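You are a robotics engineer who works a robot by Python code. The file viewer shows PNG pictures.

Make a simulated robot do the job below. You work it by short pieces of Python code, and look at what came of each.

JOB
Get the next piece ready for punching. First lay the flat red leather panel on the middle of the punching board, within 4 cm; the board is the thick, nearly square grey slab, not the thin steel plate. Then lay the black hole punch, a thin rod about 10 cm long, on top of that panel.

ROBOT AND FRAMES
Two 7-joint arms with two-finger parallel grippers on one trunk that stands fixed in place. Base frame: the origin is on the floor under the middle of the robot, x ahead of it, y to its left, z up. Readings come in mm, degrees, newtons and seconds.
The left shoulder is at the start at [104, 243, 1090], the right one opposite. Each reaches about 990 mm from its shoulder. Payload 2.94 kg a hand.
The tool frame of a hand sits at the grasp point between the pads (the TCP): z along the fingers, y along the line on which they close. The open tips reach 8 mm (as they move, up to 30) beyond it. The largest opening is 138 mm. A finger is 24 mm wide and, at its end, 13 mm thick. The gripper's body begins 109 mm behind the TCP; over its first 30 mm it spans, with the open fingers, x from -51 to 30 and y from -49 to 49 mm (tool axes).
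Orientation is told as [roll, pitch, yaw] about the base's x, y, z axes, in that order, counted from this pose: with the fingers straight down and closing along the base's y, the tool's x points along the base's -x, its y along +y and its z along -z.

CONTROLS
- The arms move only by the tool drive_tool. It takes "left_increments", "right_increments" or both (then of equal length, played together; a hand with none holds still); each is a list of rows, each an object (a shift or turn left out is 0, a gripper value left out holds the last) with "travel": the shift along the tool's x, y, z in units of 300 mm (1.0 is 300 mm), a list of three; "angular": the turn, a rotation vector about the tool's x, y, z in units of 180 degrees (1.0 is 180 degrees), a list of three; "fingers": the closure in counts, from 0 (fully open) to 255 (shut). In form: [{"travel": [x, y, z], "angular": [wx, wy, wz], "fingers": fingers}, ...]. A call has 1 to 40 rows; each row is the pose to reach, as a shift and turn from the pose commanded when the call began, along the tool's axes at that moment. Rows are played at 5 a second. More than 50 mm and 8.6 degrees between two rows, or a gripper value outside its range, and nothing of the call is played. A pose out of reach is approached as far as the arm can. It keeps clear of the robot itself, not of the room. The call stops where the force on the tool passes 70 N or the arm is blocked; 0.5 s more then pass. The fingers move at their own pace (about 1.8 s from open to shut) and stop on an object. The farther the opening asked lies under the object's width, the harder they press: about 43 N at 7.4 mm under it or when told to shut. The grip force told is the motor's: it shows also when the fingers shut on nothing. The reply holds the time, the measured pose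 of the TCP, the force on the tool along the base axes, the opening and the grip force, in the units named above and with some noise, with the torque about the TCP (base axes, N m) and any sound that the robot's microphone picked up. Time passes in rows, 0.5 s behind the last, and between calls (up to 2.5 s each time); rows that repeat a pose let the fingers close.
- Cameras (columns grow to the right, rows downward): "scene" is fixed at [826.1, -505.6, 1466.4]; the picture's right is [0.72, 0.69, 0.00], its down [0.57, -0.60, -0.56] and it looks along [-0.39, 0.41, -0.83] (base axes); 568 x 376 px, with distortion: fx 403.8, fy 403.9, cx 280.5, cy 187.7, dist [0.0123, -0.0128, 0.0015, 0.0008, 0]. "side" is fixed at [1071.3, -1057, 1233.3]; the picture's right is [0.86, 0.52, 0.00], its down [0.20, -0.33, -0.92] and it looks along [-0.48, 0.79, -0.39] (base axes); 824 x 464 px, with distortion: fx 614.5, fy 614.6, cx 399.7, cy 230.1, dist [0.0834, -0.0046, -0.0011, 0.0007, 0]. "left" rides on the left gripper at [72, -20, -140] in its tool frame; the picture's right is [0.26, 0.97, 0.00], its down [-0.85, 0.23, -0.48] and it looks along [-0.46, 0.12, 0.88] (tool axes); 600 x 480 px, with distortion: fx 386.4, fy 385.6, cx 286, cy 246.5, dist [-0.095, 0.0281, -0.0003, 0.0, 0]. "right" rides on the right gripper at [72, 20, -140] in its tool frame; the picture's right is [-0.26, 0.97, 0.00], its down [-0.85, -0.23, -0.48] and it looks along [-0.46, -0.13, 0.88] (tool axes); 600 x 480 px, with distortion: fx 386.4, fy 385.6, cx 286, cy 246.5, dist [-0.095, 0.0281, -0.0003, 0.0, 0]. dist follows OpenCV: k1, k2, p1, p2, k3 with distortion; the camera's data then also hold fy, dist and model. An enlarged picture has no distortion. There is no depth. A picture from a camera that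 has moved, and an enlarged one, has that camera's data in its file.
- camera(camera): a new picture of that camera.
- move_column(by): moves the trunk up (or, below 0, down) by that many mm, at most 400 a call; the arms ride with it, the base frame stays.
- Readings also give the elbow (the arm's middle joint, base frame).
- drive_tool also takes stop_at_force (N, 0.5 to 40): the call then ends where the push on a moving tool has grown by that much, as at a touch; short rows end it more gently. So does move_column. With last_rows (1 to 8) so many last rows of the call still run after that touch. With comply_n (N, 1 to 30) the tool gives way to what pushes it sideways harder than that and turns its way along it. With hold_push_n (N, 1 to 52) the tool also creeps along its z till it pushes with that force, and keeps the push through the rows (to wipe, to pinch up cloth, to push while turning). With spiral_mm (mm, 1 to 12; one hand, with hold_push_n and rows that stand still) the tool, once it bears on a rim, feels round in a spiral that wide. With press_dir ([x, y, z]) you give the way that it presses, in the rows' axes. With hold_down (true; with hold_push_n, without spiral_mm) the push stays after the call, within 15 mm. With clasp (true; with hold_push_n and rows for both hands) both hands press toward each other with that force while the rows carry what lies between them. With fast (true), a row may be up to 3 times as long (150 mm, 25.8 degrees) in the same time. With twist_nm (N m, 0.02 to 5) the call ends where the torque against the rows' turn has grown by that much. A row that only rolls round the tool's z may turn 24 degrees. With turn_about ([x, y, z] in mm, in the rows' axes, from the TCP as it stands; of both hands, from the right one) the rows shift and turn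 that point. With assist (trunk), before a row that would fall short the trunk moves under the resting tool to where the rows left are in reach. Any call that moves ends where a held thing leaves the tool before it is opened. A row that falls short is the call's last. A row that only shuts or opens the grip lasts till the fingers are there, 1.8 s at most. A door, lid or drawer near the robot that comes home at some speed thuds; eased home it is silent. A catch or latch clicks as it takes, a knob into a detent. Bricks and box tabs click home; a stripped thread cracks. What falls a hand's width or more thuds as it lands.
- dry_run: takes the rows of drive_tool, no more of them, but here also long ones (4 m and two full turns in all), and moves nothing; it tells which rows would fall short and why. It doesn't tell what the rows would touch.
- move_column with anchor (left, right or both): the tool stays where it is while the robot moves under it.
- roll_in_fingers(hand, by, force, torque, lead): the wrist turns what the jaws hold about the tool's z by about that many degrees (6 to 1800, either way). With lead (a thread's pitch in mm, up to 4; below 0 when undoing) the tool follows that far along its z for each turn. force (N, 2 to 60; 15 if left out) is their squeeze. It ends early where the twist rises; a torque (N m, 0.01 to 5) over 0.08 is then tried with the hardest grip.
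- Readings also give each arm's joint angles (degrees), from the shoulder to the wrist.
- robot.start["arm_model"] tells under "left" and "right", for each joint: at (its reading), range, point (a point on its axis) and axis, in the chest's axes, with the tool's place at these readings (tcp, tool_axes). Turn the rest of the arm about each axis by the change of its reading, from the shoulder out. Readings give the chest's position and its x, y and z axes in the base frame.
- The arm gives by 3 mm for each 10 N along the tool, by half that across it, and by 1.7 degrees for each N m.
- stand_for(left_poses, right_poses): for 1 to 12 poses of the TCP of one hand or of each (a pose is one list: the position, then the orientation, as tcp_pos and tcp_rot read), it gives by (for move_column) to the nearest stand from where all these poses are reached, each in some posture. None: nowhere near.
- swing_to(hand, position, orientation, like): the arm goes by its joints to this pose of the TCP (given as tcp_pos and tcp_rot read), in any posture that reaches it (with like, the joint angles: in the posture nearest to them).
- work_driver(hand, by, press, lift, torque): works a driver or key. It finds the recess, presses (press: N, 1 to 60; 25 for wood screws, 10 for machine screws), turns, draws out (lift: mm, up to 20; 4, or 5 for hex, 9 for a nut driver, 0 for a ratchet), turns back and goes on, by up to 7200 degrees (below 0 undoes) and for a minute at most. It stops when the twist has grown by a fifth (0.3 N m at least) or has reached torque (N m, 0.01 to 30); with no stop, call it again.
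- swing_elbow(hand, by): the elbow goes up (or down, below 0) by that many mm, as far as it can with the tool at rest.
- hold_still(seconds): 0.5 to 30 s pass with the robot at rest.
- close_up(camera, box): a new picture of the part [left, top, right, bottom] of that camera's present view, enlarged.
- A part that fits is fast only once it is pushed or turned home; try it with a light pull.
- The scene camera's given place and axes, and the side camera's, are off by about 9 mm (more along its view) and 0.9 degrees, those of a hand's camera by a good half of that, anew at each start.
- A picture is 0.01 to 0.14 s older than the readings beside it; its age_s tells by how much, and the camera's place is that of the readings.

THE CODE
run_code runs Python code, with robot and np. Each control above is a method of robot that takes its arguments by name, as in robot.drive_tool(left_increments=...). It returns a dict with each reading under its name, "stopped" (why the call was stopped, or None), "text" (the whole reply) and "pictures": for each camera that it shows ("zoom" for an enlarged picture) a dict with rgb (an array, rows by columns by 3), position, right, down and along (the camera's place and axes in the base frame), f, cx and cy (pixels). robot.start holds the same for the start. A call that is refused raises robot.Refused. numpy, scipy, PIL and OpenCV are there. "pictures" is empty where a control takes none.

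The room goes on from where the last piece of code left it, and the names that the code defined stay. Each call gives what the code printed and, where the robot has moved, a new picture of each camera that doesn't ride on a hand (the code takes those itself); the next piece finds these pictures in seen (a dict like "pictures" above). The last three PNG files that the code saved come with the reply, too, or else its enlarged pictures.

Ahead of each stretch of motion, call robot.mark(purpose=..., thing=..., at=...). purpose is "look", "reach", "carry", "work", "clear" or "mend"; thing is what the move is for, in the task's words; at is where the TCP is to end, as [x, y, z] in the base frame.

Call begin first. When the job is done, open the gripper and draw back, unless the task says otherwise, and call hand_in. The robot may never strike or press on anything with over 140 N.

Request:
begin()

```text
The code runs in /workdir/runs/start0.
time: 0.0
left_tcp_pos: [571.8, 128.8, 971.7]
left_tcp_rot: [0.0, 0.0, 0.0]
left_contact_force: [0.4, 0.2, 0.4]
left_wrist_torque: [0.0, 0.02, 0.0]
left_grip_width: 138.1
left_gripper_force: 0.1
left_joint angles: [83.6, 49.9, -41.1, 114.6, 97.4, -115.1, 82.2]
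left_elbow: [431.5, 424.4, 1077.9]
right_tcp_pos: [483.8, -445.0, 940.2]
right_tcp_rot: [-0.1, -0.1, -0.1]
right_contact_force: [0.3, 0.4, 0.3]
right_wrist_torque: [-0.03, 0.0, -0.01]
right_grip_width: 137.9
right_gripper_force: 0.1
right_joint angles: [35.2, 94.9, -7.2, 123.9, 104.5, -100.7, 44.2]
right_elbow: [175.9, -612.7, 1123.9]
trunk travel left (down, up): [-250.0, 484.0]
chest position: [59.6, -1.2, 1079.7]
chest axes: [[0.9862, -0.0002, -0.1658], [0.0002, 1.0, 0.0002], [0.1658, -0.0002, 0.9862]]
at 0 s; pictures: scene, side
```

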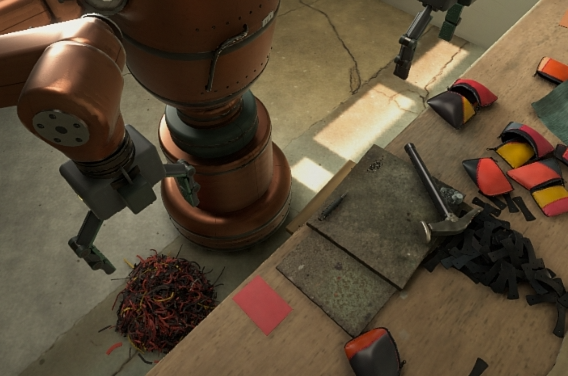

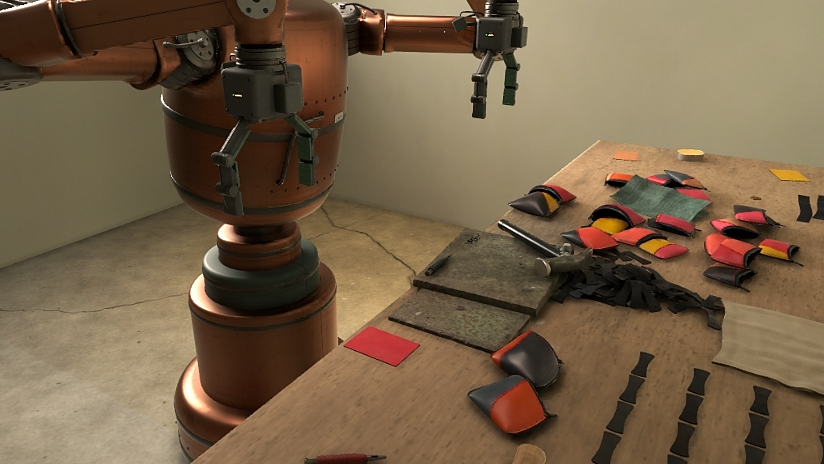

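```python
from PIL import Image
print(robot.start.keys())
for k,v in robot.start['pictures'].items():
    print(k,{a:b for a,b in v.items() if a!='rgb'})
z1=robot.close_up(camera='scene',box=[220,130,480,350])
print(z1['text'])
z2=robot.close_up(camera='side',box=[330,205,620,385])
for n,z in (('a',z1),('b',z2)):
    p=z['pictures']['zoom']; print(p['rgb'].shape,{a:b for a,b in p.items() if a!='rgb'})
    Image.fromarray(p['rgb']).save(n+'.png')
print(robot.start['arm_model'])
```

```text
dict_keys(['stopped', 'text', 'time', 'left_tcp_pos', 'left_tcp_rot', 'left_contact_force', 'left_wrist_torque', 'left_grip_width', 'left_gripper_force', 'left_joint angles', 'left_elbow', 'right_tcp_pos', 'right_tcp_rot', 'right_contact_force', 'right_wrist_torque', 'right_grip_width', 'right_gripper_force', 'right_joint angles', 'right_elbow', 'trunk travel left (down, up)', 'chest position', 'chest axes', 'pictures', 'arm_model'])
scene {'position': array([ 826.1, -505.6, 1466.4]), 'right': array([0.7231, 0.6908, 0.    ]), 'down': array([ 0.5722, -0.599 , -0.5602]), 'along': array([-0.3869,  0.4051, -0.8284]), 'f': 403.8, 'cx': 280.5, 'cy': 187.7, 'fy': 403.9, 'dist': array([ 0.0123, -0.0128,  0.0015,  0.0008,  0.    ]), 'model': 'radial', 'age_s': 0.043}
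right {'position': array([ 411.3, -423. , 1078.8]), 'right': array([2.625e-01, 9.649e-01, 7.000e-04]), 'down': array([ 0.8489, -0.2313,  0.4753]), 'along': array([ 0.4588, -0.1242, -0.8798]), 'f': 386.4, 'cx': 286.0, 'cy': 246.5, 'fy': 385.6, 'dist': array([-0.095 ,  0.0281, -0.0003,  0.    ,  0.    ]), 'model': 'radial', 'age_s': 0.042}
left {'position': array([ 499.6,  107.3, 1110.6]), 'right': array([-0.2632,  0.9648, -0.0016]), 'down': array([0.8486, 0.2322, 0.4754]), 'along': array([ 0.459 ,  0.1238, -0.8798]), 'f': 386.4, 'cx': 286.0, 'cy': 246.5, 'fy': 385.6, 'dist': array([-0.095 ,  0.0281, -0.0003,  0.    ,  0.    ]), 'model': 'radial', 'age_s': 0.037}
side {'position': array([ 1071.3, -1057. ,  1233.3]), 'right': array([0.856, 0.517, 0.   ]), 'down': array([ 0.2007, -0.3322, -0.9216]), 'along': array([-0.4765,  0.7889, -0.3881]), 'f': 614.5, 'cx': 399.7, 'cy': 230.1, 'fy': 614.6, 'dist': array([ 0.0834, -0.0046, -0.0011,  0.0007,  0.    ]), 'model': 'radial', 'age_s': 0.051}
1.72 times; it has an f, cx and cy of its own
(377, 568, 3) {'position': array([ 826.1, -505.6, 1466.4]), 'right': array([0.7231, 0.6908, 0.    ]), 'down': array([ 0.5722, -0.599 , -0.5602]), 'along': array([-0.3869,  0.4051, -0.8284]), 'f': 692.9, 'cx': 165.1, 'cy': 98.9, 'age_s': 0.043}
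(460, 824, 3) {'position': array([ 1071.3, -1057. ,  1233.3]), 'right': array([0.856, 0.517, 0.   ]), 'down': array([ 0.2007, -0.3322, -0.9216]), 'along': array([-0.4765,  0.7889, -0.3881]), 'f': 1578.3, 'cx': 221.5, 'cy': 64.2, 'age_s': 0.051}
{'left': {'at': [83.56, 49.95, -41.12, 114.55, 97.43, -115.07, 82.18], 'range': [[-66.0, 170.0], [-23.0, 147.0], [-147.0, 147.0], [2.0, 144.0], [-164.0, 164.0], [-115.0, 115.0], [-172.0, 172.0]], 'point': [[19.6, 175.2, 0.1], [41.3, 243.4, 18.6], [135.2, 304.6, 26.4], [368.0, 424.0, 61.1], [403.5, 330.7, 118.3], [479.5, 128.7, 232.1], [488.6, 128.7, 177.9]], 'axis': [[0.0001, -0.9554, -0.2953], [0.1118, -0.2935, 0.9494], [-0.8356, -0.5448, -0.07], [0.3316, -0.3988, -0.855], [-0.0511, 0.8974, -0.4384], [-0.977, -0.1359, -0.1644], [-0.1659, 0.0001, 0.9861]], 'slides': [False, False, False, False, False, False, False], 'tcp': [522.2, 128.7, -21.3], 'tool_axes': [[-0.9861, 0.0002, -0.1659], [0.0003, 1.0, -0.0001], [0.1659, -0.0001, -0.9861]]}, 'right': {'at': [35.24, 94.92, -7.21, 123.89, 104.48, -100.73, 44.25], 'range': [[-66.0, 170.0], [-23.0, 147.0], [-147.0, 147.0], [2.0, 144.0], [-164.0, 164.0], [-115.0, 115.0], [-172.0, 172.0]], 'point': [[19.6, -174.7, 0.1], [32.2, -247.5, 4.0], [45.9, -358.1, 17.8], [106.0, -610.9, 64.2], [198.1, -558.1, 108.4], [398.9, -443.7, 186.4], [408.1, -443.8, 132.2]], 'axis': [[-0.0001, -0.9553, 0.2957], [-0.8165, -0.1706, -0.5515], [0.1225, -0.9848, 0.1233], [-0.4572, 0.0542, 0.8877], [0.663, 0.6861, 0.2996], [0.6883, -0.716, 0.1166], [0.1659, -0.0012, -0.9861]], 'slides': [False, False, False, False, False, False, False], 'tcp': [441.6, -444.0, -67.0], 'tool_axes': [[-0.9861, -0.0005, -0.1659], [-0.0003, 1.0, -0.0012], [0.1659, -0.0012, -0.9861]]}}
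at 0 s; pictures: a.png, b.png
```

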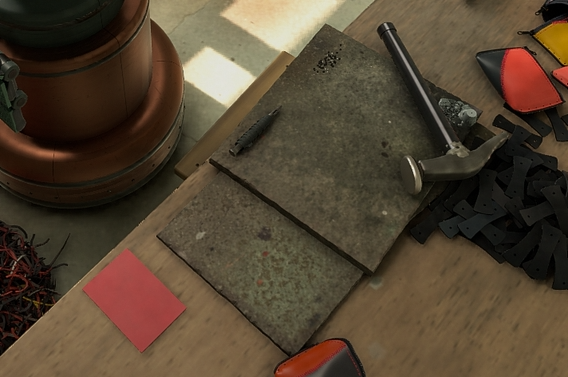

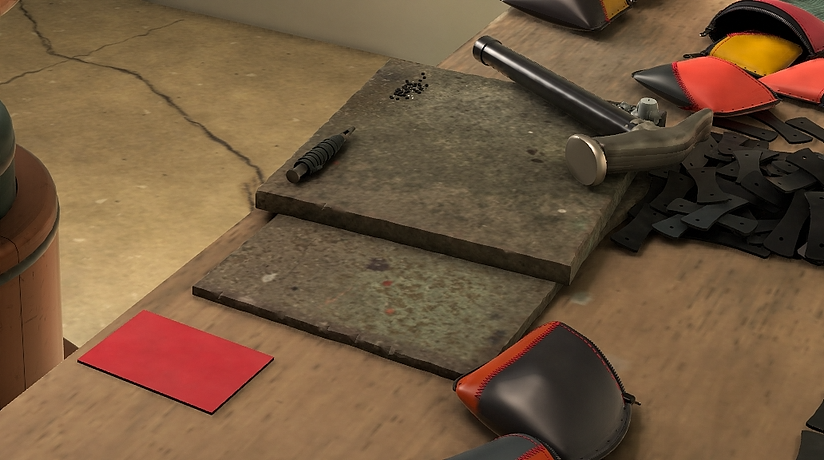

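```python
import cv2
def cu(cam,box,name=None):
    p=robot.close_up(camera=cam,box=box)['pictures']['zoom']
    if name: Image.fromarray(p['rgb']).save(name+'.png')
    return p
def ray(p,u,v):
    if 'dist' in p:
        K=np.array([[p['f'],0,p['cx']],[0,p.get('fy',p['f']),p['cy']],[0,0,1.]])
        x,y=cv2.undistortPoints(np.array([[[u,v]]],float),K,np.array(p['dist'],float))[0,0]
    else:
        x=(u-p['cx'])/p['f']; y=(v-p['cy'])/p['f']
    d=x*np.array(p['right'])+y*np.array(p['down'])+np.array(p['along'])
    return np.array(p['position'],float),d/np.linalg.norm(d)
def atz(p,u,v,z):
    o,d=ray(p,u,v); return o+d*(z-o[2])/d[2]
def tri(*obs):
    A=np.zeros((3,3));b=np.zeros(3);R=[ray(*o) for o in obs]
    for o,d in R:
        M=np.eye(3)-np.outer(d,d);A+=M;b+=M@o
    X=np.linalg.solve(A,b)
    return X.round(1),[round(float(np.linalg.norm(np.cross(X-o,d))),1) for o,d in R]
def proj(p,X):
    q=np.array(X,float)-p['position']
    x=q@p['right']/(q@p['along']);y=q@p['down']/(q@p['along'])
    if 'dist' in p:
        k1,k2,p1,p2,k3=p['dist'];r2=x*x+y*y;s=1+k1*r2+k2*r2*r2+k3*r2**3
        x,y=x*s+2*p1*x*y+p2*(r2+2*x*x),y*s+p1*(r2+2*y*y)+2*p2*x*y
    return np.array([p['cx']+p['f']*x,p['cy']+p.get('fy',p['f'])*y])
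pa=cu('scene',[215,265,315,345],'a')
pb=cu('side',[315,305,455,385],'b')
pr=robot.camera(camera='right')['pictures']['right']
Image.fromarray(pr['rgb']).save('c.png')
```

```text
at 0 s; pictures: a.png, b.png, c.png
```

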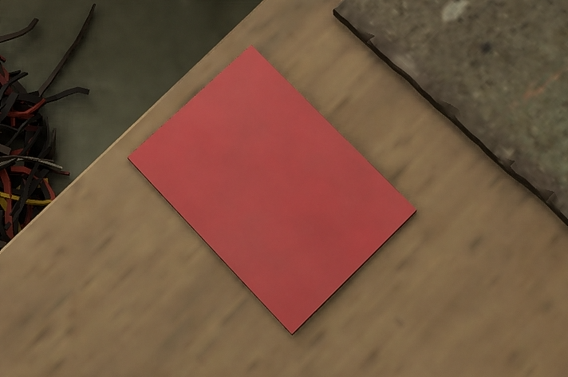

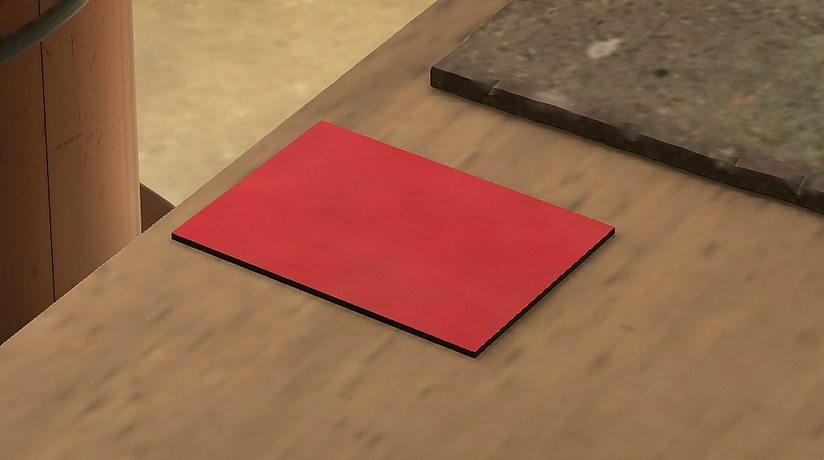

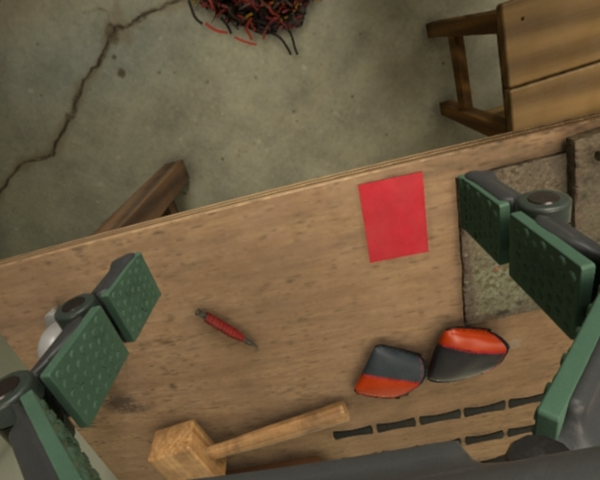

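```python
pc=cu('right',[330,150,470,280],'c')
A=[(128,158),(252,45),(417,209),(292,333)]
B=[(172,233),(323,120),(615,227),(475,352)]
C=[(359,184),(423,171),(428,251),(370,262)]
for a,b,c in zip(A,B,C):
    print(tri((pa,*a),(pb,*b)),tri((pa,*a),(pr,*c)),tri((pb,*b),(pr,*c)),tri((pa,*a),(pb,*b),(pr,*c)))
pd=cu('scene',[295,180,385,240],'a')
pe=cu('side',[395,230,495,295],'b')
```

```text
(array([ 565.3, -381.4,  677.3]), [6.6, 6.6]) (array([ 569.3, -379.6,  671.2]), [2.2, 2.2]) (array([ 563. , -384.9,  681.3]), [2.8, 2.8]) (array([ 566. , -382.1,  678.3]), [6.6, 6.6, 0.4])
(array([ 567.6, -309.9,  677. ]), [6.2, 6.2]) (array([ 572. , -308.3,  672.2]), [2.3, 2.3]) (array([ 566.3, -315.2,  682. ]), [2.3, 2.3]) (array([ 568.8, -311.6,  678.9]), [6.4, 6.2, 1.0])
(array([ 667.9, -312.7,  676.2]), [6.4, 6.4]) (array([ 673.6, -312.7,  674.9]), [2.9, 2.9]) (array([ 666.5, -319.5,  682. ]), [2.4, 2.4]) (array([ 669.5, -315.5,  679.3]), [6.7, 6.4, 1.6])
(array([ 665.5, -384. ,  676.4]), [6.4, 6.4]) (array([ 670.7, -383.8,  674.1]), [2.9, 2.9]) (array([ 663.6, -389.1,  681.3]), [2.4, 2.4]) (array([ 666.7, -385.9,  678.8]), [6.7, 6.3, 1.3])
at 0 s; pictures: c.png, a.png, b.png
```

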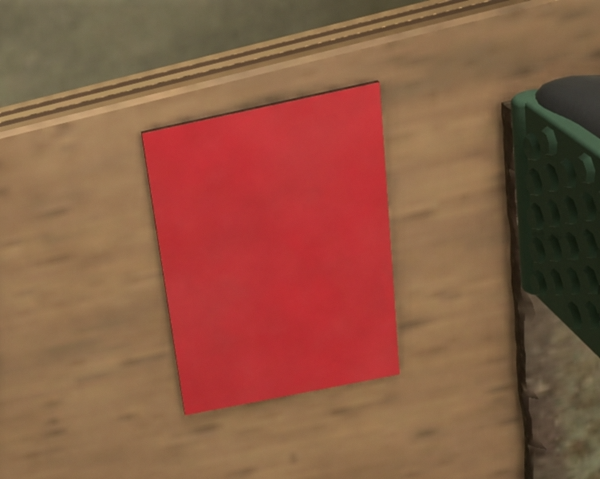

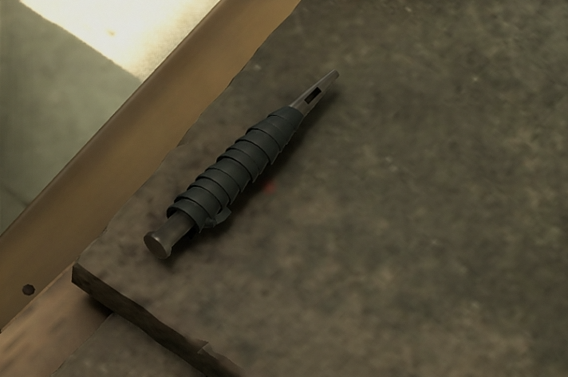

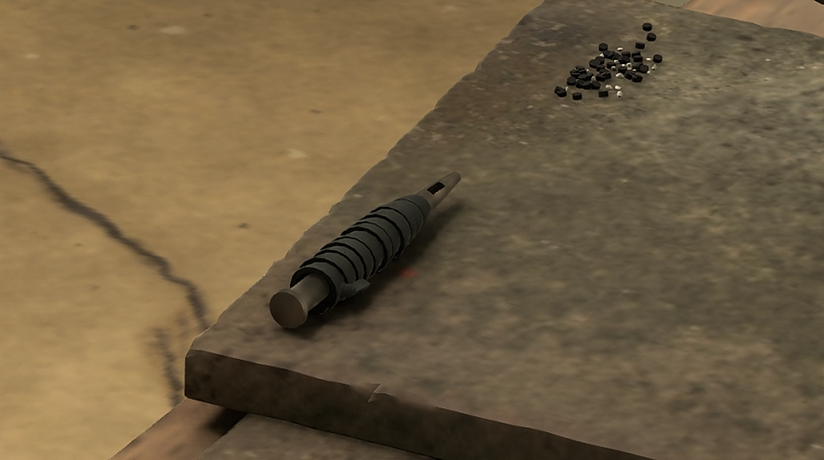

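```python
pl=robot.camera(camera='left')['pictures']['left']
Image.fromarray(pl['rgb']).save('c.png')
pf=cu('scene',[290,135,490,300],'a')
pg=cu('side',[400,210,610,325],'b')
print(pb['f'],pa['f'],pc['f'])
```

```text
3556.1 1910.9 1383.8
at 0 s; pictures: c.png, a.png, b.png
```

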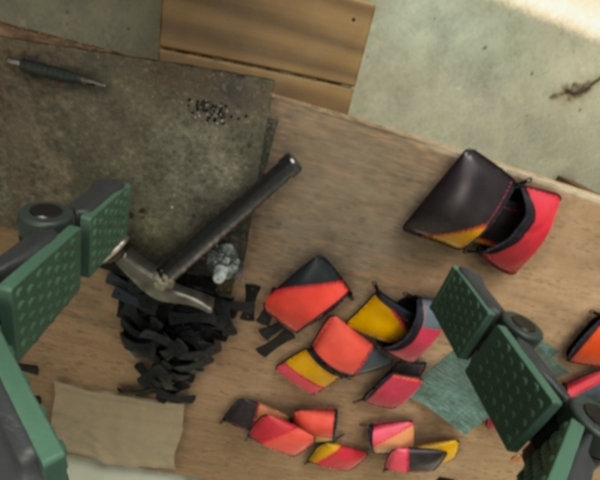

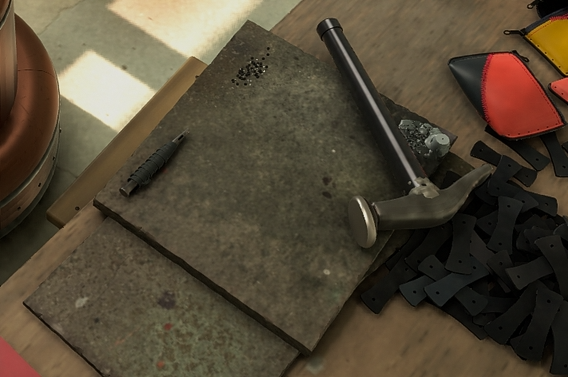

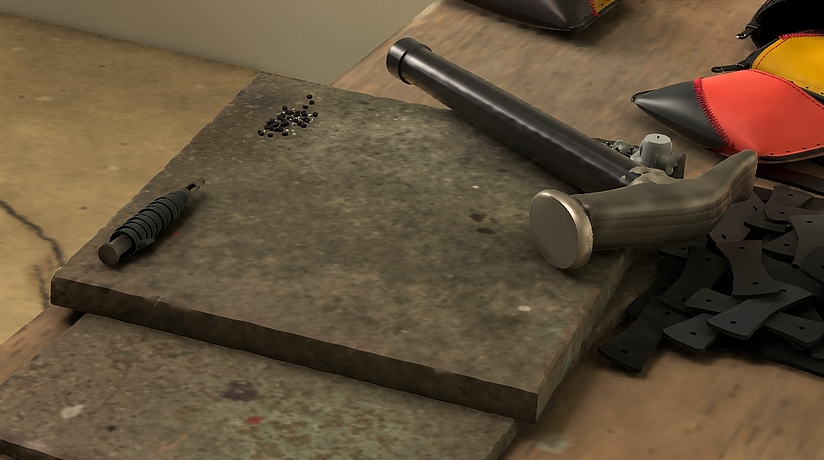

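```python
from scipy.optimize import least_squares
from scipy.spatial.transform import Rotation as Rot
obs={}
Cz=[(142,132),(380,84),(399,373),(185,414)]
for i in range(4): obs['p%d'%i]=[('scene',pa,A[i]),('side',pb,B[i]),('right',pc,Cz[i])]
obs['b0']=[('scene',pd,(74,263)),('side',pe,(187,350))]
obs['b1']=[('scene',pf,(249,19)),('side',pg,(261,72)),('left',pl,(274,79))]
obs['b3']=[('scene',pf,(311,348)),('side',pg,(537,393))]
obs['tip']=[('scene',pd,(337,72)),('side',pe,(458,175)),('left',pl,(106,86))]
obs['butt']=[('scene',pd,(156,245)),('side',pe,(288,309)),('left',pl,(9,62))]
obs['plate']=[('scene',pa,(333,11)),('side',pb,(431,67)),('right',pc,(510,102))]
obs['pouch']=[('scene',pf,(449,60)),('side',pg,(633,98)),('left',pl,(320,255))]
cams=['scene','side','right','left']
def corr(p,d):
    R=np.array([p['right'],p['down'],p['along']]).T
    q=dict(p); q['position']=p['position']+R@d[:3]
    R2=R@Rot.from_rotvec(np.radians(d[3:])).as_matrix()
    q['right'],q['down'],q['along']=R2.T
    return q
def BA(obs,extra=None):
    names=list(obs)
    X0=[tri(*[(p,*uv) for c,p,uv in obs[n]])[0] for n in names]
    x0=np.r_[np.zeros(24),np.ravel(X0)]
    def res(x):
        D={c:x[6*i:6*i+6] for i,c in enumerate(cams)}; r=[]
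        for c in cams:
            s=1 if c in('scene','side') else .55
            r+=list(D[c]/(s*np.array([4.5,4.5,7,.52,.52,.52])))
        P=dict(zip(names,x[24:].reshape(-1,3)))
        for n in names:
            for c,p,uv in obs[n]:
                r+=list((proj(corr(p,D[c]),P[n])-uv)/max(1,p['f']/900))
        if extra: r+=extra(P)
        return np.array(r)
    s=least_squares(res,x0)
    cov=np.linalg.inv(s.jac.T@s.jac); sd=np.sqrt(np.diag(cov))[24:].reshape(-1,3)
    D={c:s.x[6*i:6*i+6] for i,c in enumerate(cams)}
    P=dict(zip(names,s.x[24:].reshape(-1,3)))
    print('cost',s.cost)
    for c in cams: print(c,D[c].round(2))
    for n,e in zip(names,sd): print(n,P[n].round(1),e.round(1))
    return D,P
flat=lambda P:[(P['p%d'%i][2]-P['p0'][2])/.3 for i in(1,2,3)]+[(P[k][2]-P['b0'][2])/1. for k in('b1','b3')]
D,P=BA(obs,flat)
zb=P['b0'][2]
print('b2',atz(corr(pf,D['scene']),457,137,zb),atz(corr(pl,D['left']),239,283,zb))
print('hammer face',tri((corr(pf,D['scene']),359,222),(corr(pg,D['side']),555,230)))
print('handle end',tri((corr(pf,D['scene']),328,24),(corr(pg,D['side']),398,58)))
zt=P['p0'][2]-2.5
print('table edge',atz(corr(pc,D['right']),0,138,zt),atz(corr(pc,D['right']),520,10,zt))
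# thickness of panel
print(pb['rgb'][315:335,400])
```

```text
cost 7.367879088625696
scene [-2.04 -0.1   2.51 -0.03 -0.75  0.34]
side [ 0.86 -1.53  6.22  0.04 -0.16 -0.49]
right [-2.3   0.13  0.99 -0.02 -0.19 -0.14]
left [ 1.33  1.55  0.88 -0.13  0.02  0.17]
p0 [ 563.2 -388.4  685.5] [2.3 2.3 3.6]
p1 [ 566.4 -318.8  685.5] [2.3 2.3 3.6]
p2 [ 665.4 -322.1  685.5] [2.5 2.4 3.6]
p3 [ 662.9 -391.7  685.4] [2.5 2.4 3.6]
b0 [ 562.7 -169.5  706.1] [2.5 2.5 4. ]
b1 [536.6 106.8 706.3] [2.7 3.  4.1]
b3 [ 792.6 -151.   706. ] [2.8 2.6 4. ]
tip [581.7 -51.7 714.4] [2.6 2.6 3.8]
butt [ 581.3 -148.5  713.9] [2.5 2.5 3.7]
plate [ 580.6 -284.   689.1] [2.3 2.4 3.8]
pouch [718.7 211.7 696. ] [3.1 3.7 4.6]
b2 [773.73065855 123.70637617 706.11281737] [779.07996449 122.99457613 706.11281737]
hammer face (array([757.4, -33.1, 725. ]), [0.3, 0.3])
handle end (array([603.6, 149.1, 716. ]), [1.9, 1.9])
table edge [ 554.80860945 -429.29518227  682.95922706] [ 556.15804181 -277.48505621  682.95922706]
[[192  58  59]
 [193  59  60]
 [193  59  60]
 [192  57  58]
 [193  57  57]
 [192  57  58]
 [190  62  63]
 [178  75  75]
 [ 68   8   6]
 [ 20   0   0]
 [ 30  17  11]
 [ 22  12   5]
 [ 23  13   5]
 [ 12   0   0]
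 [ 52  34  19]
 [121  98  76]
 [114  87  63]
 [120  92  66]
 [126  97  70]
 [132 102  73]]
at 0 s; pictures: none, as the robot has not moved
```

```python
R0=np.diag([-1.,1,-1])
def Rm(rpy): return Rot.from_euler('xyz',rpy,degrees=True).as_matrix()@R0
last=robot.start
def show(r):
    global last; last=r
    print({k:(np.round(v,2).tolist() if not isinstance(v,str) and v is not None else v) for k,v in r.items() if k.startswith('right') or k in('stopped','time')})
def plan(wps,rpy,f0=None,f1=None,step=38,start=None,nmin=2,fend=0.8):
    p0,r0=start if start else (last['right_tcp_pos'],last['right_tcp_rot'])
    p0=np.array(p0,float);Rs=Rm(r0)
    rv=Rot.from_matrix(Rs.T@Rm(rpy)).as_rotvec()
    ctl=np.array([p0]+[np.array(w,float) for w in wps])   # Bezier control points
    from math import comb
    t=np.linspace(0,1,400);m=len(ctl)-1
    c=sum(comb(m,i)*(t**i*(1-t)**(m-i))[:,None]*ctl[i] for i in range(m+1))
    s=np.r_[0,np.cumsum(np.linalg.norm(np.diff(c,axis=0),axis=1))]
    n=int(max(nmin,np.ceil(1.5*s[-1]/step),np.ceil(1.5*np.degrees(np.linalg.norm(rv))/8.2)))
    rows=[];pts=[]
    for i in range(1,n+1):
        u=i/n;e=3*u*u-2*u**3
        p=np.array([np.interp(e*s[-1],s,c[:,k]) for k in range(3)]);pts.append(p)
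        row={'travel':(Rs.T@(p-p0)/300).tolist(),'angular':(rv*e/np.pi).tolist()}
        if f1 is not None: row['fingers']=int(round(f0+(f1-f0)*min(1,u/fend)))
        rows.append(row)
    plan.pts=np.array(pts)
    return rows
rows=plan([[614.5,-355,860],[614.5,-355,765]],[0,0,-2.2],0,92)
print(len(rows),robot.dry_run(right_increments=rows)['text'])
print(robot.stand_for(right_poses=[[614.5,-355,705,0,0,-2],[667,-23,730,0,0,4],[581,-105,735,0,0,90],[667,-23,740,0,0,90]])['text'])
for y in(90,-90):
    p0=np.array(last['right_tcp_pos'])
    rr=[{'travel':(R0@(np.array(p)-p0)/300).tolist(),'angular':[0,0,-a/180]} for p,a in(([614.5,-355,705],-2),([667,-23,730],4),([581,-105,735],y),([667,-23,740],y))]
    print(y,robot.dry_run(right_increments=rr)['text'])
```

```text
10 every row is in reach
by: -100.0
90 every row is in reach
-90 every row is in reach
at 0 s; pictures: scene, side
```

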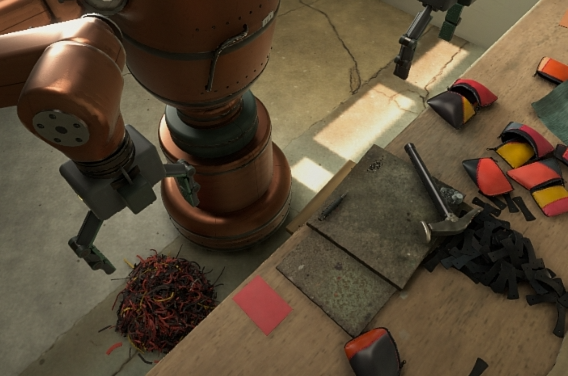

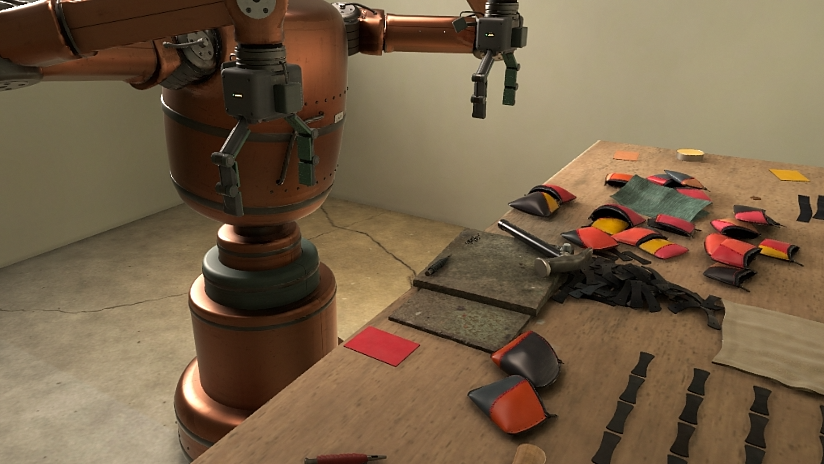

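```python
robot.mark(purpose='reach',thing='red leather panel',at=[614.5,-355,706])
rows=plan([[614.5,-355,850],[614.5,-355,738]],[0,0,-2.2],0,98)
r=robot.drive_tool(right_increments=rows);show(r)
ph=robot.camera(camera='right')['pictures']['right'];Image.fromarray(ph['rgb']).save('a.png')
ps=cu('side',[315,270,465,385],'b')
```

```text
{'stopped': None, 'time': 3.2, 'right_tcp_pos': [614.1, -353.3, 737.4], 'right_tcp_rot': [0.0, -0.1, -1.9], 'right_contact_force': [-0.7, 0.3, -0.9], 'right_wrist_torque': [-0.01, -0.02, 0.0], 'right_grip_width': 84.3, 'right_gripper_force': 0.0, 'right_joint angles': [51.9, 65.1, -42.5, 106.9, 75.1, -93.3, 49.0], 'right_elbow': [310.5, -543.3, 984.9], "right joints allow a turn about the tool's z of": [130.0, -220.0]}
at 3 s; pictures: scene, side, a.png, b.png
```

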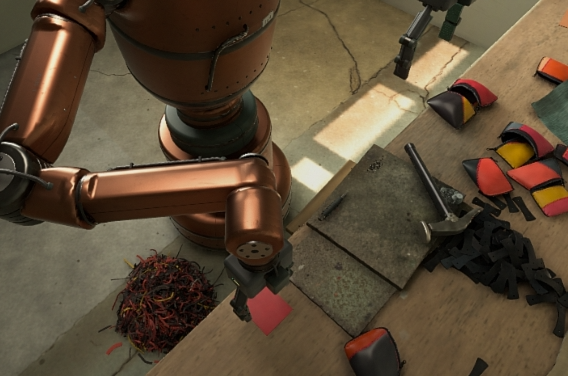

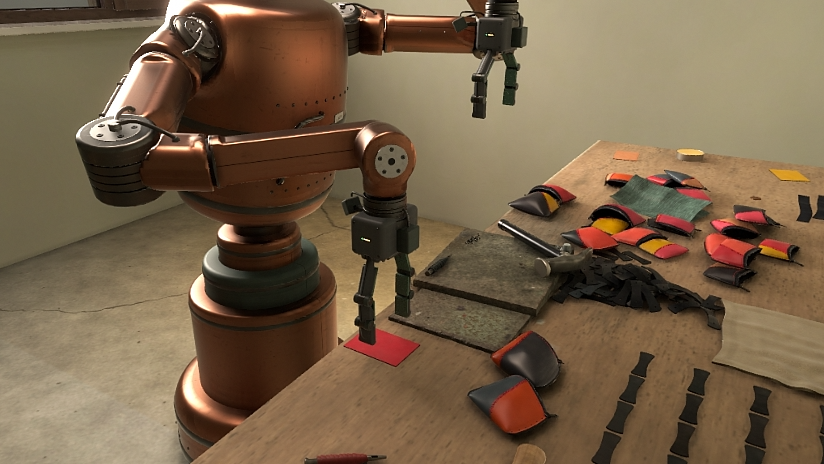

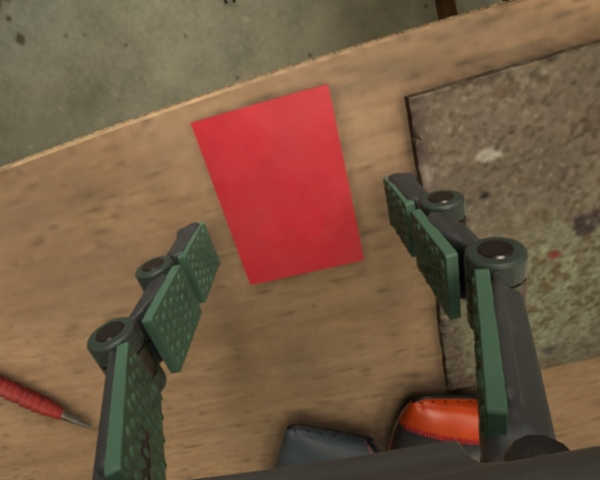

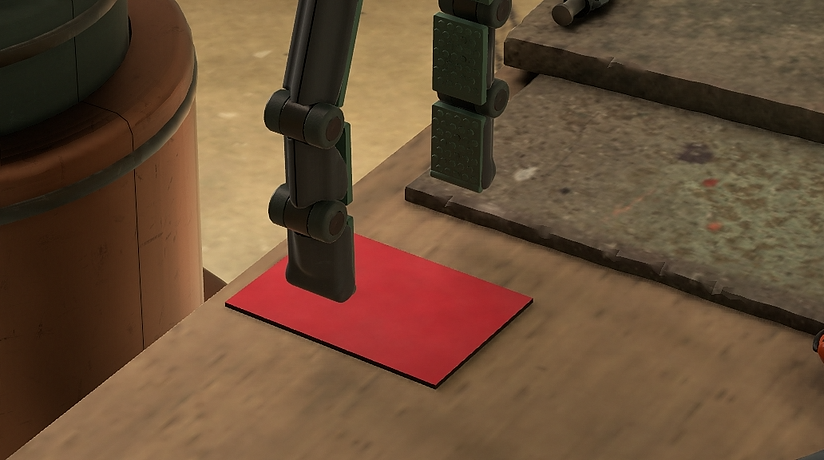

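```python
ph2=cu('right',[160,70,440,294],'a')
print({a:b for a,b in ph2.items() if a!='rgb'})
psc=cu('scene',[215,255,315,345],'b')
print(r['text'])
```

```text
{'position': array([ 542.7, -331.5,  876.2]), 'right': array([ 2.928e-01,  9.562e-01, -1.000e-04]), 'down': array([ 0.84  , -0.2572,  0.4777]), 'along': array([ 0.4568, -0.1399, -0.8785]), 'f': 800.2, 'cx': 269.3, 'cy': 378.4, 'age_s': 0.032}
time: 3.2
left_tcp_pos: [571.8, 129.0, 971.9]
left_tcp_rot: [0.0, 0.0, 0.0]
left_contact_force: [0.5, 0.2, 0.2]
left_wrist_torque: [0.0, -0.02, 0.01]
left_grip_width: 138.1
left_gripper_force: 0.0
left_joint angles: [83.6, 49.9, -41.1, 114.5, 97.5, -115.1, 82.2]
left_elbow: [431.5, 424.4, 1077.9]
right_tcp_pos: [614.1, -353.3, 737.4]
right_tcp_rot: [0.0, -0.1, -1.9]
right_contact_force: [-0.7, 0.3, -0.9]
right_wrist_torque: [-0.01, -0.02, 0.0]
right_grip_width: 84.3
right_gripper_force: 0.0
right_joint angles: [51.9, 65.1, -42.5, 106.9, 75.1, -93.3, 49.0]
right_elbow: [310.5, -543.3, 984.9]
right joints allow a turn about the tool's z of: [130.0, -220.0]
trunk travel left (down, up): [-250.0, 484.0]
chest position: [59.6, -1.2, 1079.7]
chest axes: [[0.9861, 0.0, -0.1659], [0.0, 1.0, 0.0002], [0.1659, -0.0001, 0.9861]]
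at 3 s; pictures: a.png, b.png
```

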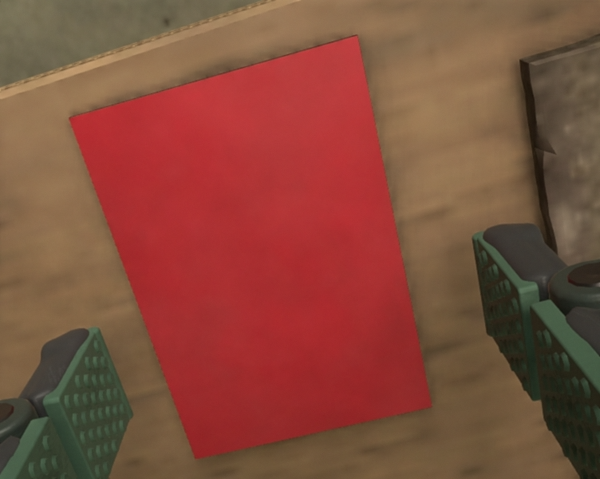

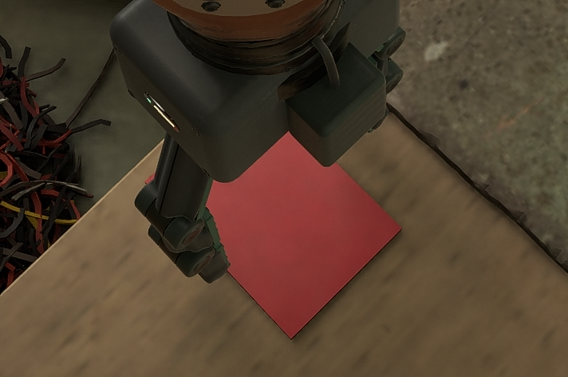

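```python
H=[(69,119),(358,37),(431,407),(196,459)]
for i in range(4): obs['p%d'%i].append(('right',ph2,H[i]))
obs['plate'].append(('right',ph2,(526,63)))
obs['fA']=[('right',ph2,(98,329))];obs['fB']=[('right',ph2,(132,415))]
obs['fC']=[('right',ph2,(473,236)),('side',ps,(431,176))];obs['fD']=[('right',ph2,(487,331)),('side',ps,(479,192))]
T0=np.array(last['right_tcp_pos']);RT=Rm(last['right_tcp_rot'])
_tri=tri
def tri(*o):
    if len(o)==1: return atz(*o[0],714),0
    return _tri(*o)
def ex(P):
    q={k:RT.T@(P[k]-T0) for k in('fA','fB','fC','fD')}
    r=flat(P)
    r+=[(q['fA'][1]+42.3)/.5,(q['fB'][1]+42.3)/.5,(q['fC'][1]-42.3)/.5,(q['fD'][1]-42.3)/.5]
    r+=[(q['fA'][0]+q['fB'][0])/.5,(q['fC'][0]+q['fD'][0])/.5,(q['fA'][0]-11.5)/1,(q['fC'][0]-11.5)/1]
    r+=[(q[k][2]-q['fA'][2])/.4 for k in('fB','fC','fD')]+[(q['fA'][2]-23.5)/3]
    return r
D,P=BA(obs,ex)
for k in('fA','fB','fC','fD','p0','p1','p2','p3'): print(k,(RT.T@(P[k]-T0)).round(1))
pc0=np.mean([P['p%d'%i] for i in range(4)],0);print(pc0)
e=P['p3']-P['p0']+P['p2']-P['p1'];print(np.degrees(np.arctan2(e[1],e[0])),np.linalg.norm(e)/2,np.linalg.norm(P['p1']-P['p0']))
```

```text
cost 20.18224392559648
scene [-4.28  0.86  1.68 -0.04 -0.91  0.49]
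side [-2.4  -0.65  2.76 -0.03 -0.22 -0.32]
right [-1.95 -0.42 -2.63  0.2  -0.94 -0.29]
left [ 0.43 -0.65  0.45  0.1  -0.07  0.17]
p0 [ 559.8 -392.1  683.3] [0.4 0.4 2.1]
p1 [ 562.6 -322.3  683.4] [0.4 0.4 2.1]
p2 [ 662.  -326.3  683.3] [0.5 0.4 2.1]
p3 [ 659.7 -395.8  683.2] [0.6 0.4 2.1]
b0 [ 559.3 -172.6  703.5] [1.3 1.6 2.7]
b1 [533.5 104.3 703.6] [1.7 2.3 2.8]
b3 [ 790.  -154.6  703.3] [1.3 1.7 2.7]
tip [578.7 -54.8 712.1] [1.4 1.8 2.6]
butt [ 578.2 -152.   711.8] [1.3 1.6 2.6]
plate [ 578.  -288.   687.4] [0.5 0.5 2.3]
pouch [716.1 209.3 692.5] [2.  3.1 3.5]
fA [ 601.1 -395.3  713.9] [0.3 0.4 2. ]
fB [ 624.4 -396.2  714. ] [0.3 0.4 2. ]
fC [ 604.1 -310.3  713.8] [0.3 0.4 2. ]
fD [ 627.  -311.3  713.8] [0.3 0.3 2. ]
fA [ 11.6 -42.4  23.5]
fB [-11.7 -42.6  23.4]
fC [11.5 42.6 23.5]
fD [-11.5  42.4  23.6]
p0 [ 53.1 -40.5  54. ]
p1 [52.6 29.3 54. ]
p2 [-46.9  28.6  54.2]
p3 [-46.9 -41.   54.2]
[ 611.03199871 -359.11610552  683.28396015]
-2.2129138160211657 99.71213354728111 69.80634883124411
at 3 s; pictures: none, as the robot has not moved
```

```python
def rows_to(pts,rpy=None,f=None,nrot=None):
    p0=np.array(last['right_tcp_pos'],float);Rs=Rm(last['right_tcp_rot'])
    rv=Rot.from_matrix(Rs.T@Rm(rpy)).as_rotvec() if rpy is not None else np.zeros(3)
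    out=[];nrot=nrot or len(pts)
    for i,p in enumerate(pts):
        row={'travel':(Rs.T@(np.array(p,float)-p0)/300).tolist(),'angular':(rv*min(1,(i+1)/nrot)/np.pi).tolist()}
        if f is not None: row['fingers']=int(f[i] if np.ndim(f) else f)
        out.append(row)
    return out
robot.mark(purpose='reach',thing='red leather panel',at=[611,-359,704.5])
p0=np.array(last['right_tcp_pos']);g=np.array([611,-359.0])
zs=[734,729.5,725,720,715.5,712,709.5,708,706.8,705.8,704.8,703.8,702.8,701.8,700.8,699.8,698.8]
pts=[np.r_[p0[:2]+(g-p0[:2])*min(1,(i+1)/4),z] for i,z in enumerate(zs)]
r=robot.drive_tool(right_increments=rows_to(pts,[0,0,-2.2],nrot=4),stop_at_force=3);show(r)
ph3=cu('right',[140,70,460,326],'a')
ps=cu('side',[325,300,445,380],'b')
```

```text
{'stopped': "stopped in row 13 (right hand): the force on the tool changed by as much as was asked; the commanded pose now lies on the row's line, as far along as the tool got", 'time': 6.5, 'right_tcp_pos': [611.6, -359.4, 705.0], 'right_tcp_rot': [0.0, -0.1, -2.3], 'right_contact_force': [-1.0, 0.7, 2.1], 'right_wrist_torque': [-0.01, 0.09, 0.02], 'right_grip_width': 84.3, 'right_gripper_force': 0.0, 'right_joint angles': [49.3, 64.3, -43.6, 105.6, 72.6, -90.6, 48.3], 'right_elbow': [302.4, -539.7, 967.6], "right joints allow a turn about the tool's z of": [130.0, -220.0]}
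at 6 s; pictures: scene, side, a.png, b.png
```

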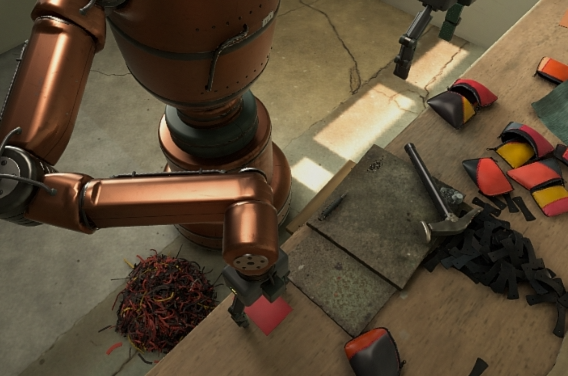

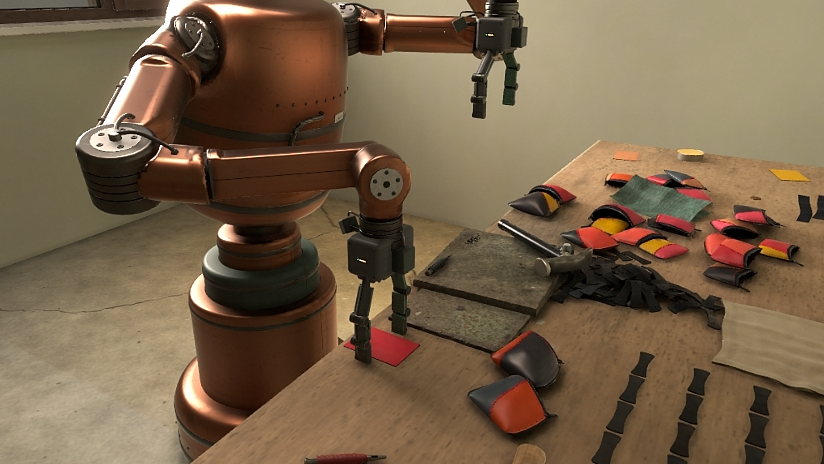

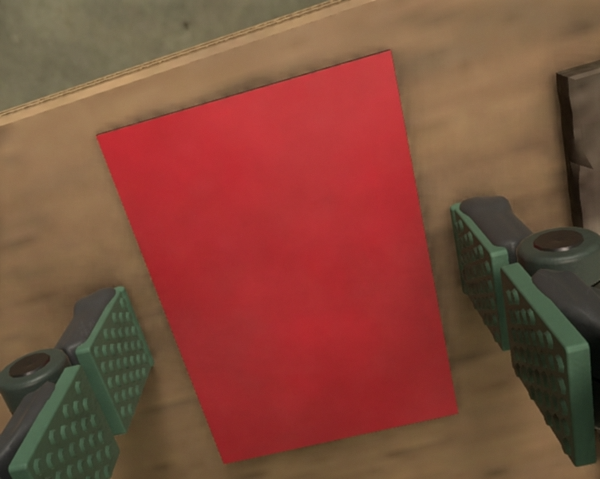

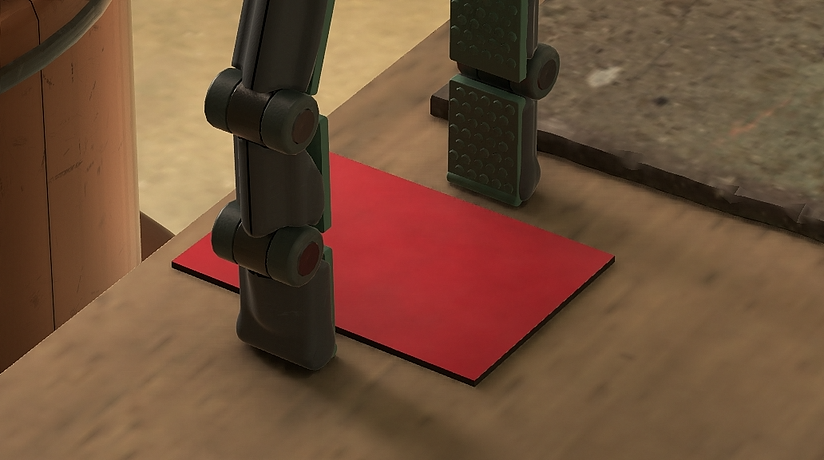

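```python
robot.mark(purpose='reach',thing='red leather panel',at=[611.5,-359.3,706.5])
r=robot.drive_tool(right_increments=[{'fingers':f} for f in(110,121,131,131)],hold_push_n=4);show(r)
ph3=cu('right',[140,70,460,326],'a')
ps=cu('side',[325,300,445,380],'b')
```

```text
{'stopped': None, 'time': 8.0, 'right_tcp_pos': [612.1, -358.2, 710.5], 'right_tcp_rot': [-0.1, -0.1, -2.4], 'right_contact_force': [-0.9, 1.9, 6.6], 'right_mean force': [-0.29, -0.22, 6.97], 'right_wrist_torque': [0.0, 0.0, 0.0], 'right_grip_width': 65.6, 'right_gripper_force': 1.9, 'right_joint angles': [49.6, 64.4, -43.4, 105.8, 72.8, -90.8, 48.4], 'right_elbow': [301.1, -541.0, 972.1], "right joints allow a turn about the tool's z of": [130.0, -220.0]}
at 8 s; pictures: scene, side, a.png, b.png
```

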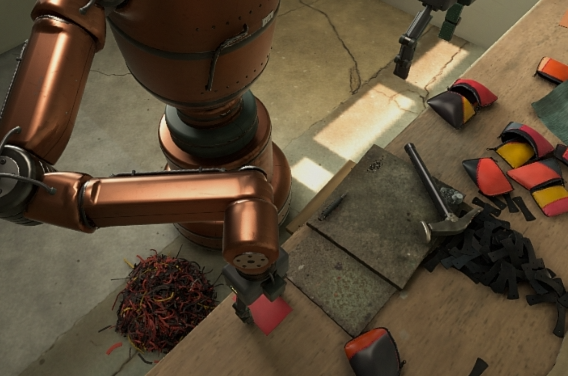

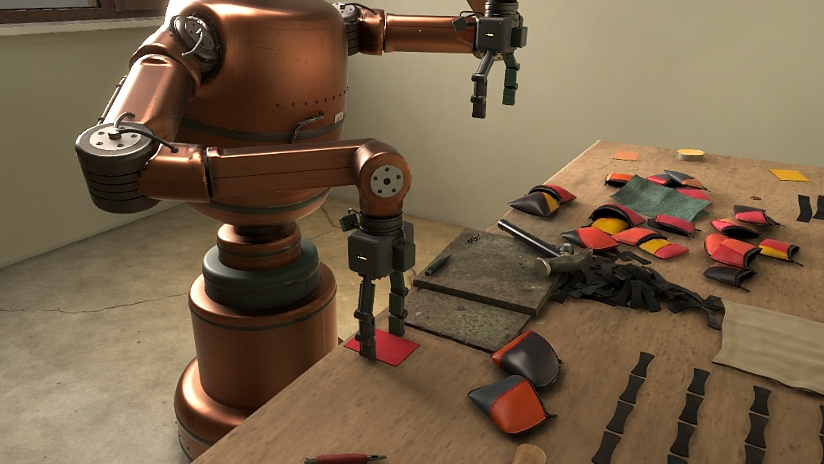

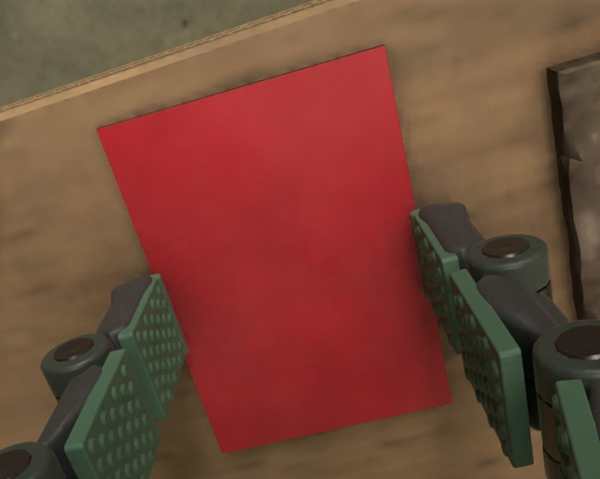

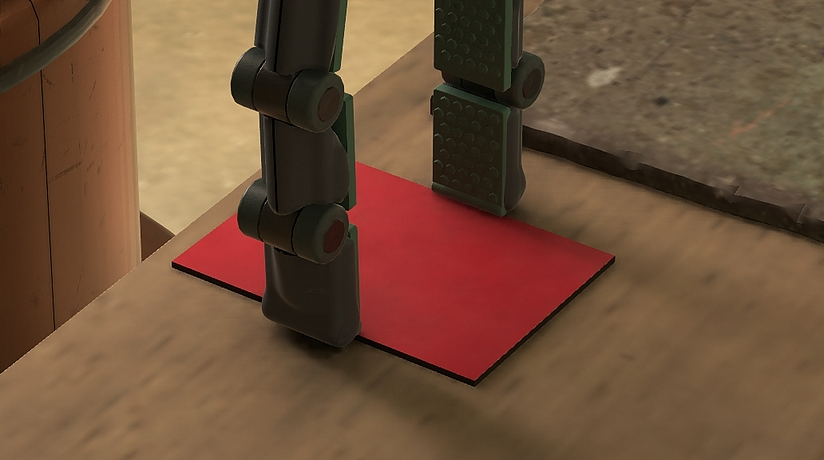

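```python
q1=cu('right',[320,165,420,265],'a')
q2=cu('right',[170,200,270,290],'b')
q3=cu('side',[345,315,420,368],'c')
T1=np.array(last['right_tcp_pos']);R1=Rm(last['right_tcp_rot'])
pp=corr(ph3,D['right'])
for uv in[(98,129),(385,47),(451,404),(222,453)]: print(atz(pp,*uv,683.3).round(1))
def onplane(p,uv,n,x0):
    o,d=ray(p,*uv);return o+d*((x0-o)@n)/(d@n)
for uv,x in[((159,275),11.5),((187,350),-11.5),((411,211),11.5),((420,287),-11.5)]:
    X=onplane(pp,uv,R1[:,0],T1+R1[:,0]*x);print(X.round(1),(R1.T@(X-T1)).round(1))
print(tri((pp,411,211),(corr(ps,D['side']),432,189)),tri((pp,420,287),(corr(ps,D['side']),501,217)))
```

```text
[ 559.5 -389.9  683.3]
[ 562.5 -321.   683.3]
[ 661.5 -325.3  683.3]
[ 658.9 -394.3  683.3]
[ 599.3 -390.7  682.2] [ 11.5 -33.   28.4]
[ 622.3 -391.5  683.3] [-11.5 -32.8  27.3]
[ 602.1 -323.6  681.7] [11.5 34.2 28.7]
[ 625.  -325.7  678.3] [-11.5  33.1  32.1]
(array([ 601.2, -323.9,  683.6]), [0.3, 0.3]) (array([ 623.8, -325.3,  682.1]), [0.8, 0.8])
at 8 s; pictures: a.png, b.png, c.png
```

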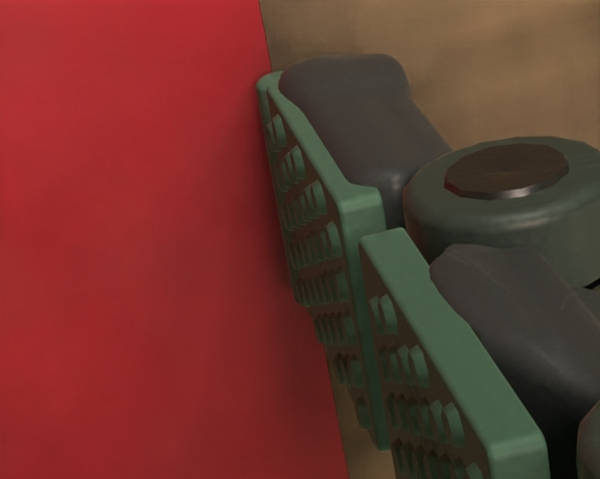

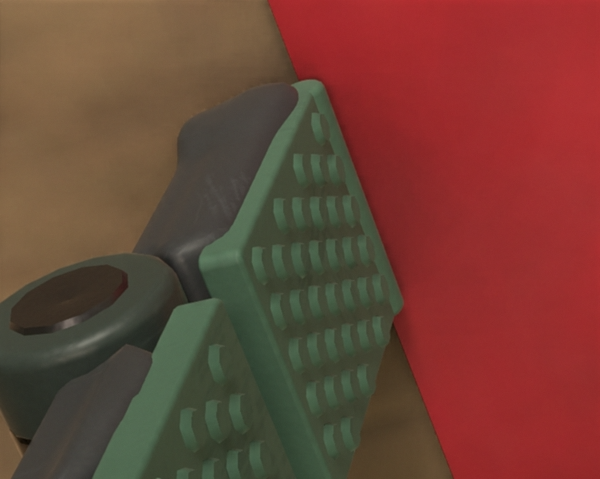

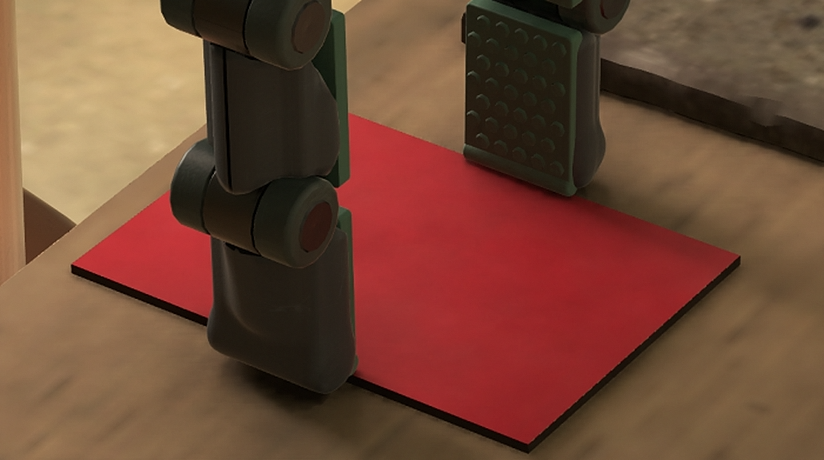

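```python
pb2=cu('side',[315,305,455,385])
def redness(p): 
    a=p['rgb'].astype(float);return (a[...,0]-a[...,1])/(a[...,0]+a[...,1]+30)
def edge(p,cols,r0,r1):
    m=redness(p)[r0:r1][:,cols];lo=np.percentile(m,10);hi=np.percentile(m,90)
    return np.clip((m-lo)/(hi-lo)*1.6-.3,0,1).sum(0).mean()
for cols,r0,r1 in[(slice(550,590),190,228),(slice(420,460),315,365),(slice(180,200),228,260),(slice(520,560),270,325)]:
    print(edge(pb,cols,r0,r1),edge(pb2,cols,r0,r1))
Image.fromarray(np.clip(128+2*(pb2['rgb'].astype(int)-pb['rgb']),0,255).astype('uint8')).save('a.png')
```

```text
17.21402723787113 17.146691216360498
25.345675270964698 25.0065970036876
13.787261807655625 13.715493367201924
25.09849742984369 25.007601828152566
at 8 s; pictures: a.png
```

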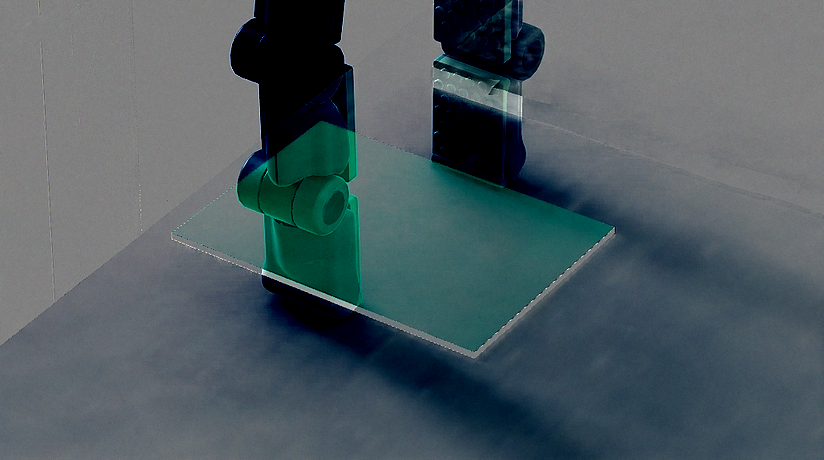

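```python
robot.mark(purpose='mend',thing='red leather panel',at=[612,-358.5,706.7])
rows=[{'travel':[0,0,d/300],'fingers':f} for d,f in[(-2.5,131),(-2.5,112),(-2,112),(-0.5,112),(1.5,112),(3,112)]]
r=robot.drive_tool(right_increments=rows);show(r)
ph3=cu('right',[140,70,460,326],'a')
q3=cu('side',[345,315,420,368],'b')
```

```text
{'stopped': None, 'time': 9.6, 'right_tcp_pos': [612.6, -359.1, 707.1], 'right_tcp_rot': [-0.1, -0.1, -2.4], 'right_contact_force': [-0.8, -0.5, 3.0], 'right_wrist_torque': [0.0, 0.03, 0.06], 'right_grip_width': 77.4, 'right_gripper_force': 0.4, 'right_joint angles': [49.3, 64.3, -43.5, 105.7, 72.6, -90.6, 48.3], 'right_elbow': [302.3, -543.5, 967.9], "right joints allow a turn about the tool's z of": [130.0, -220.0]}
at 10 s; pictures: scene, side, a.png, b.png
```

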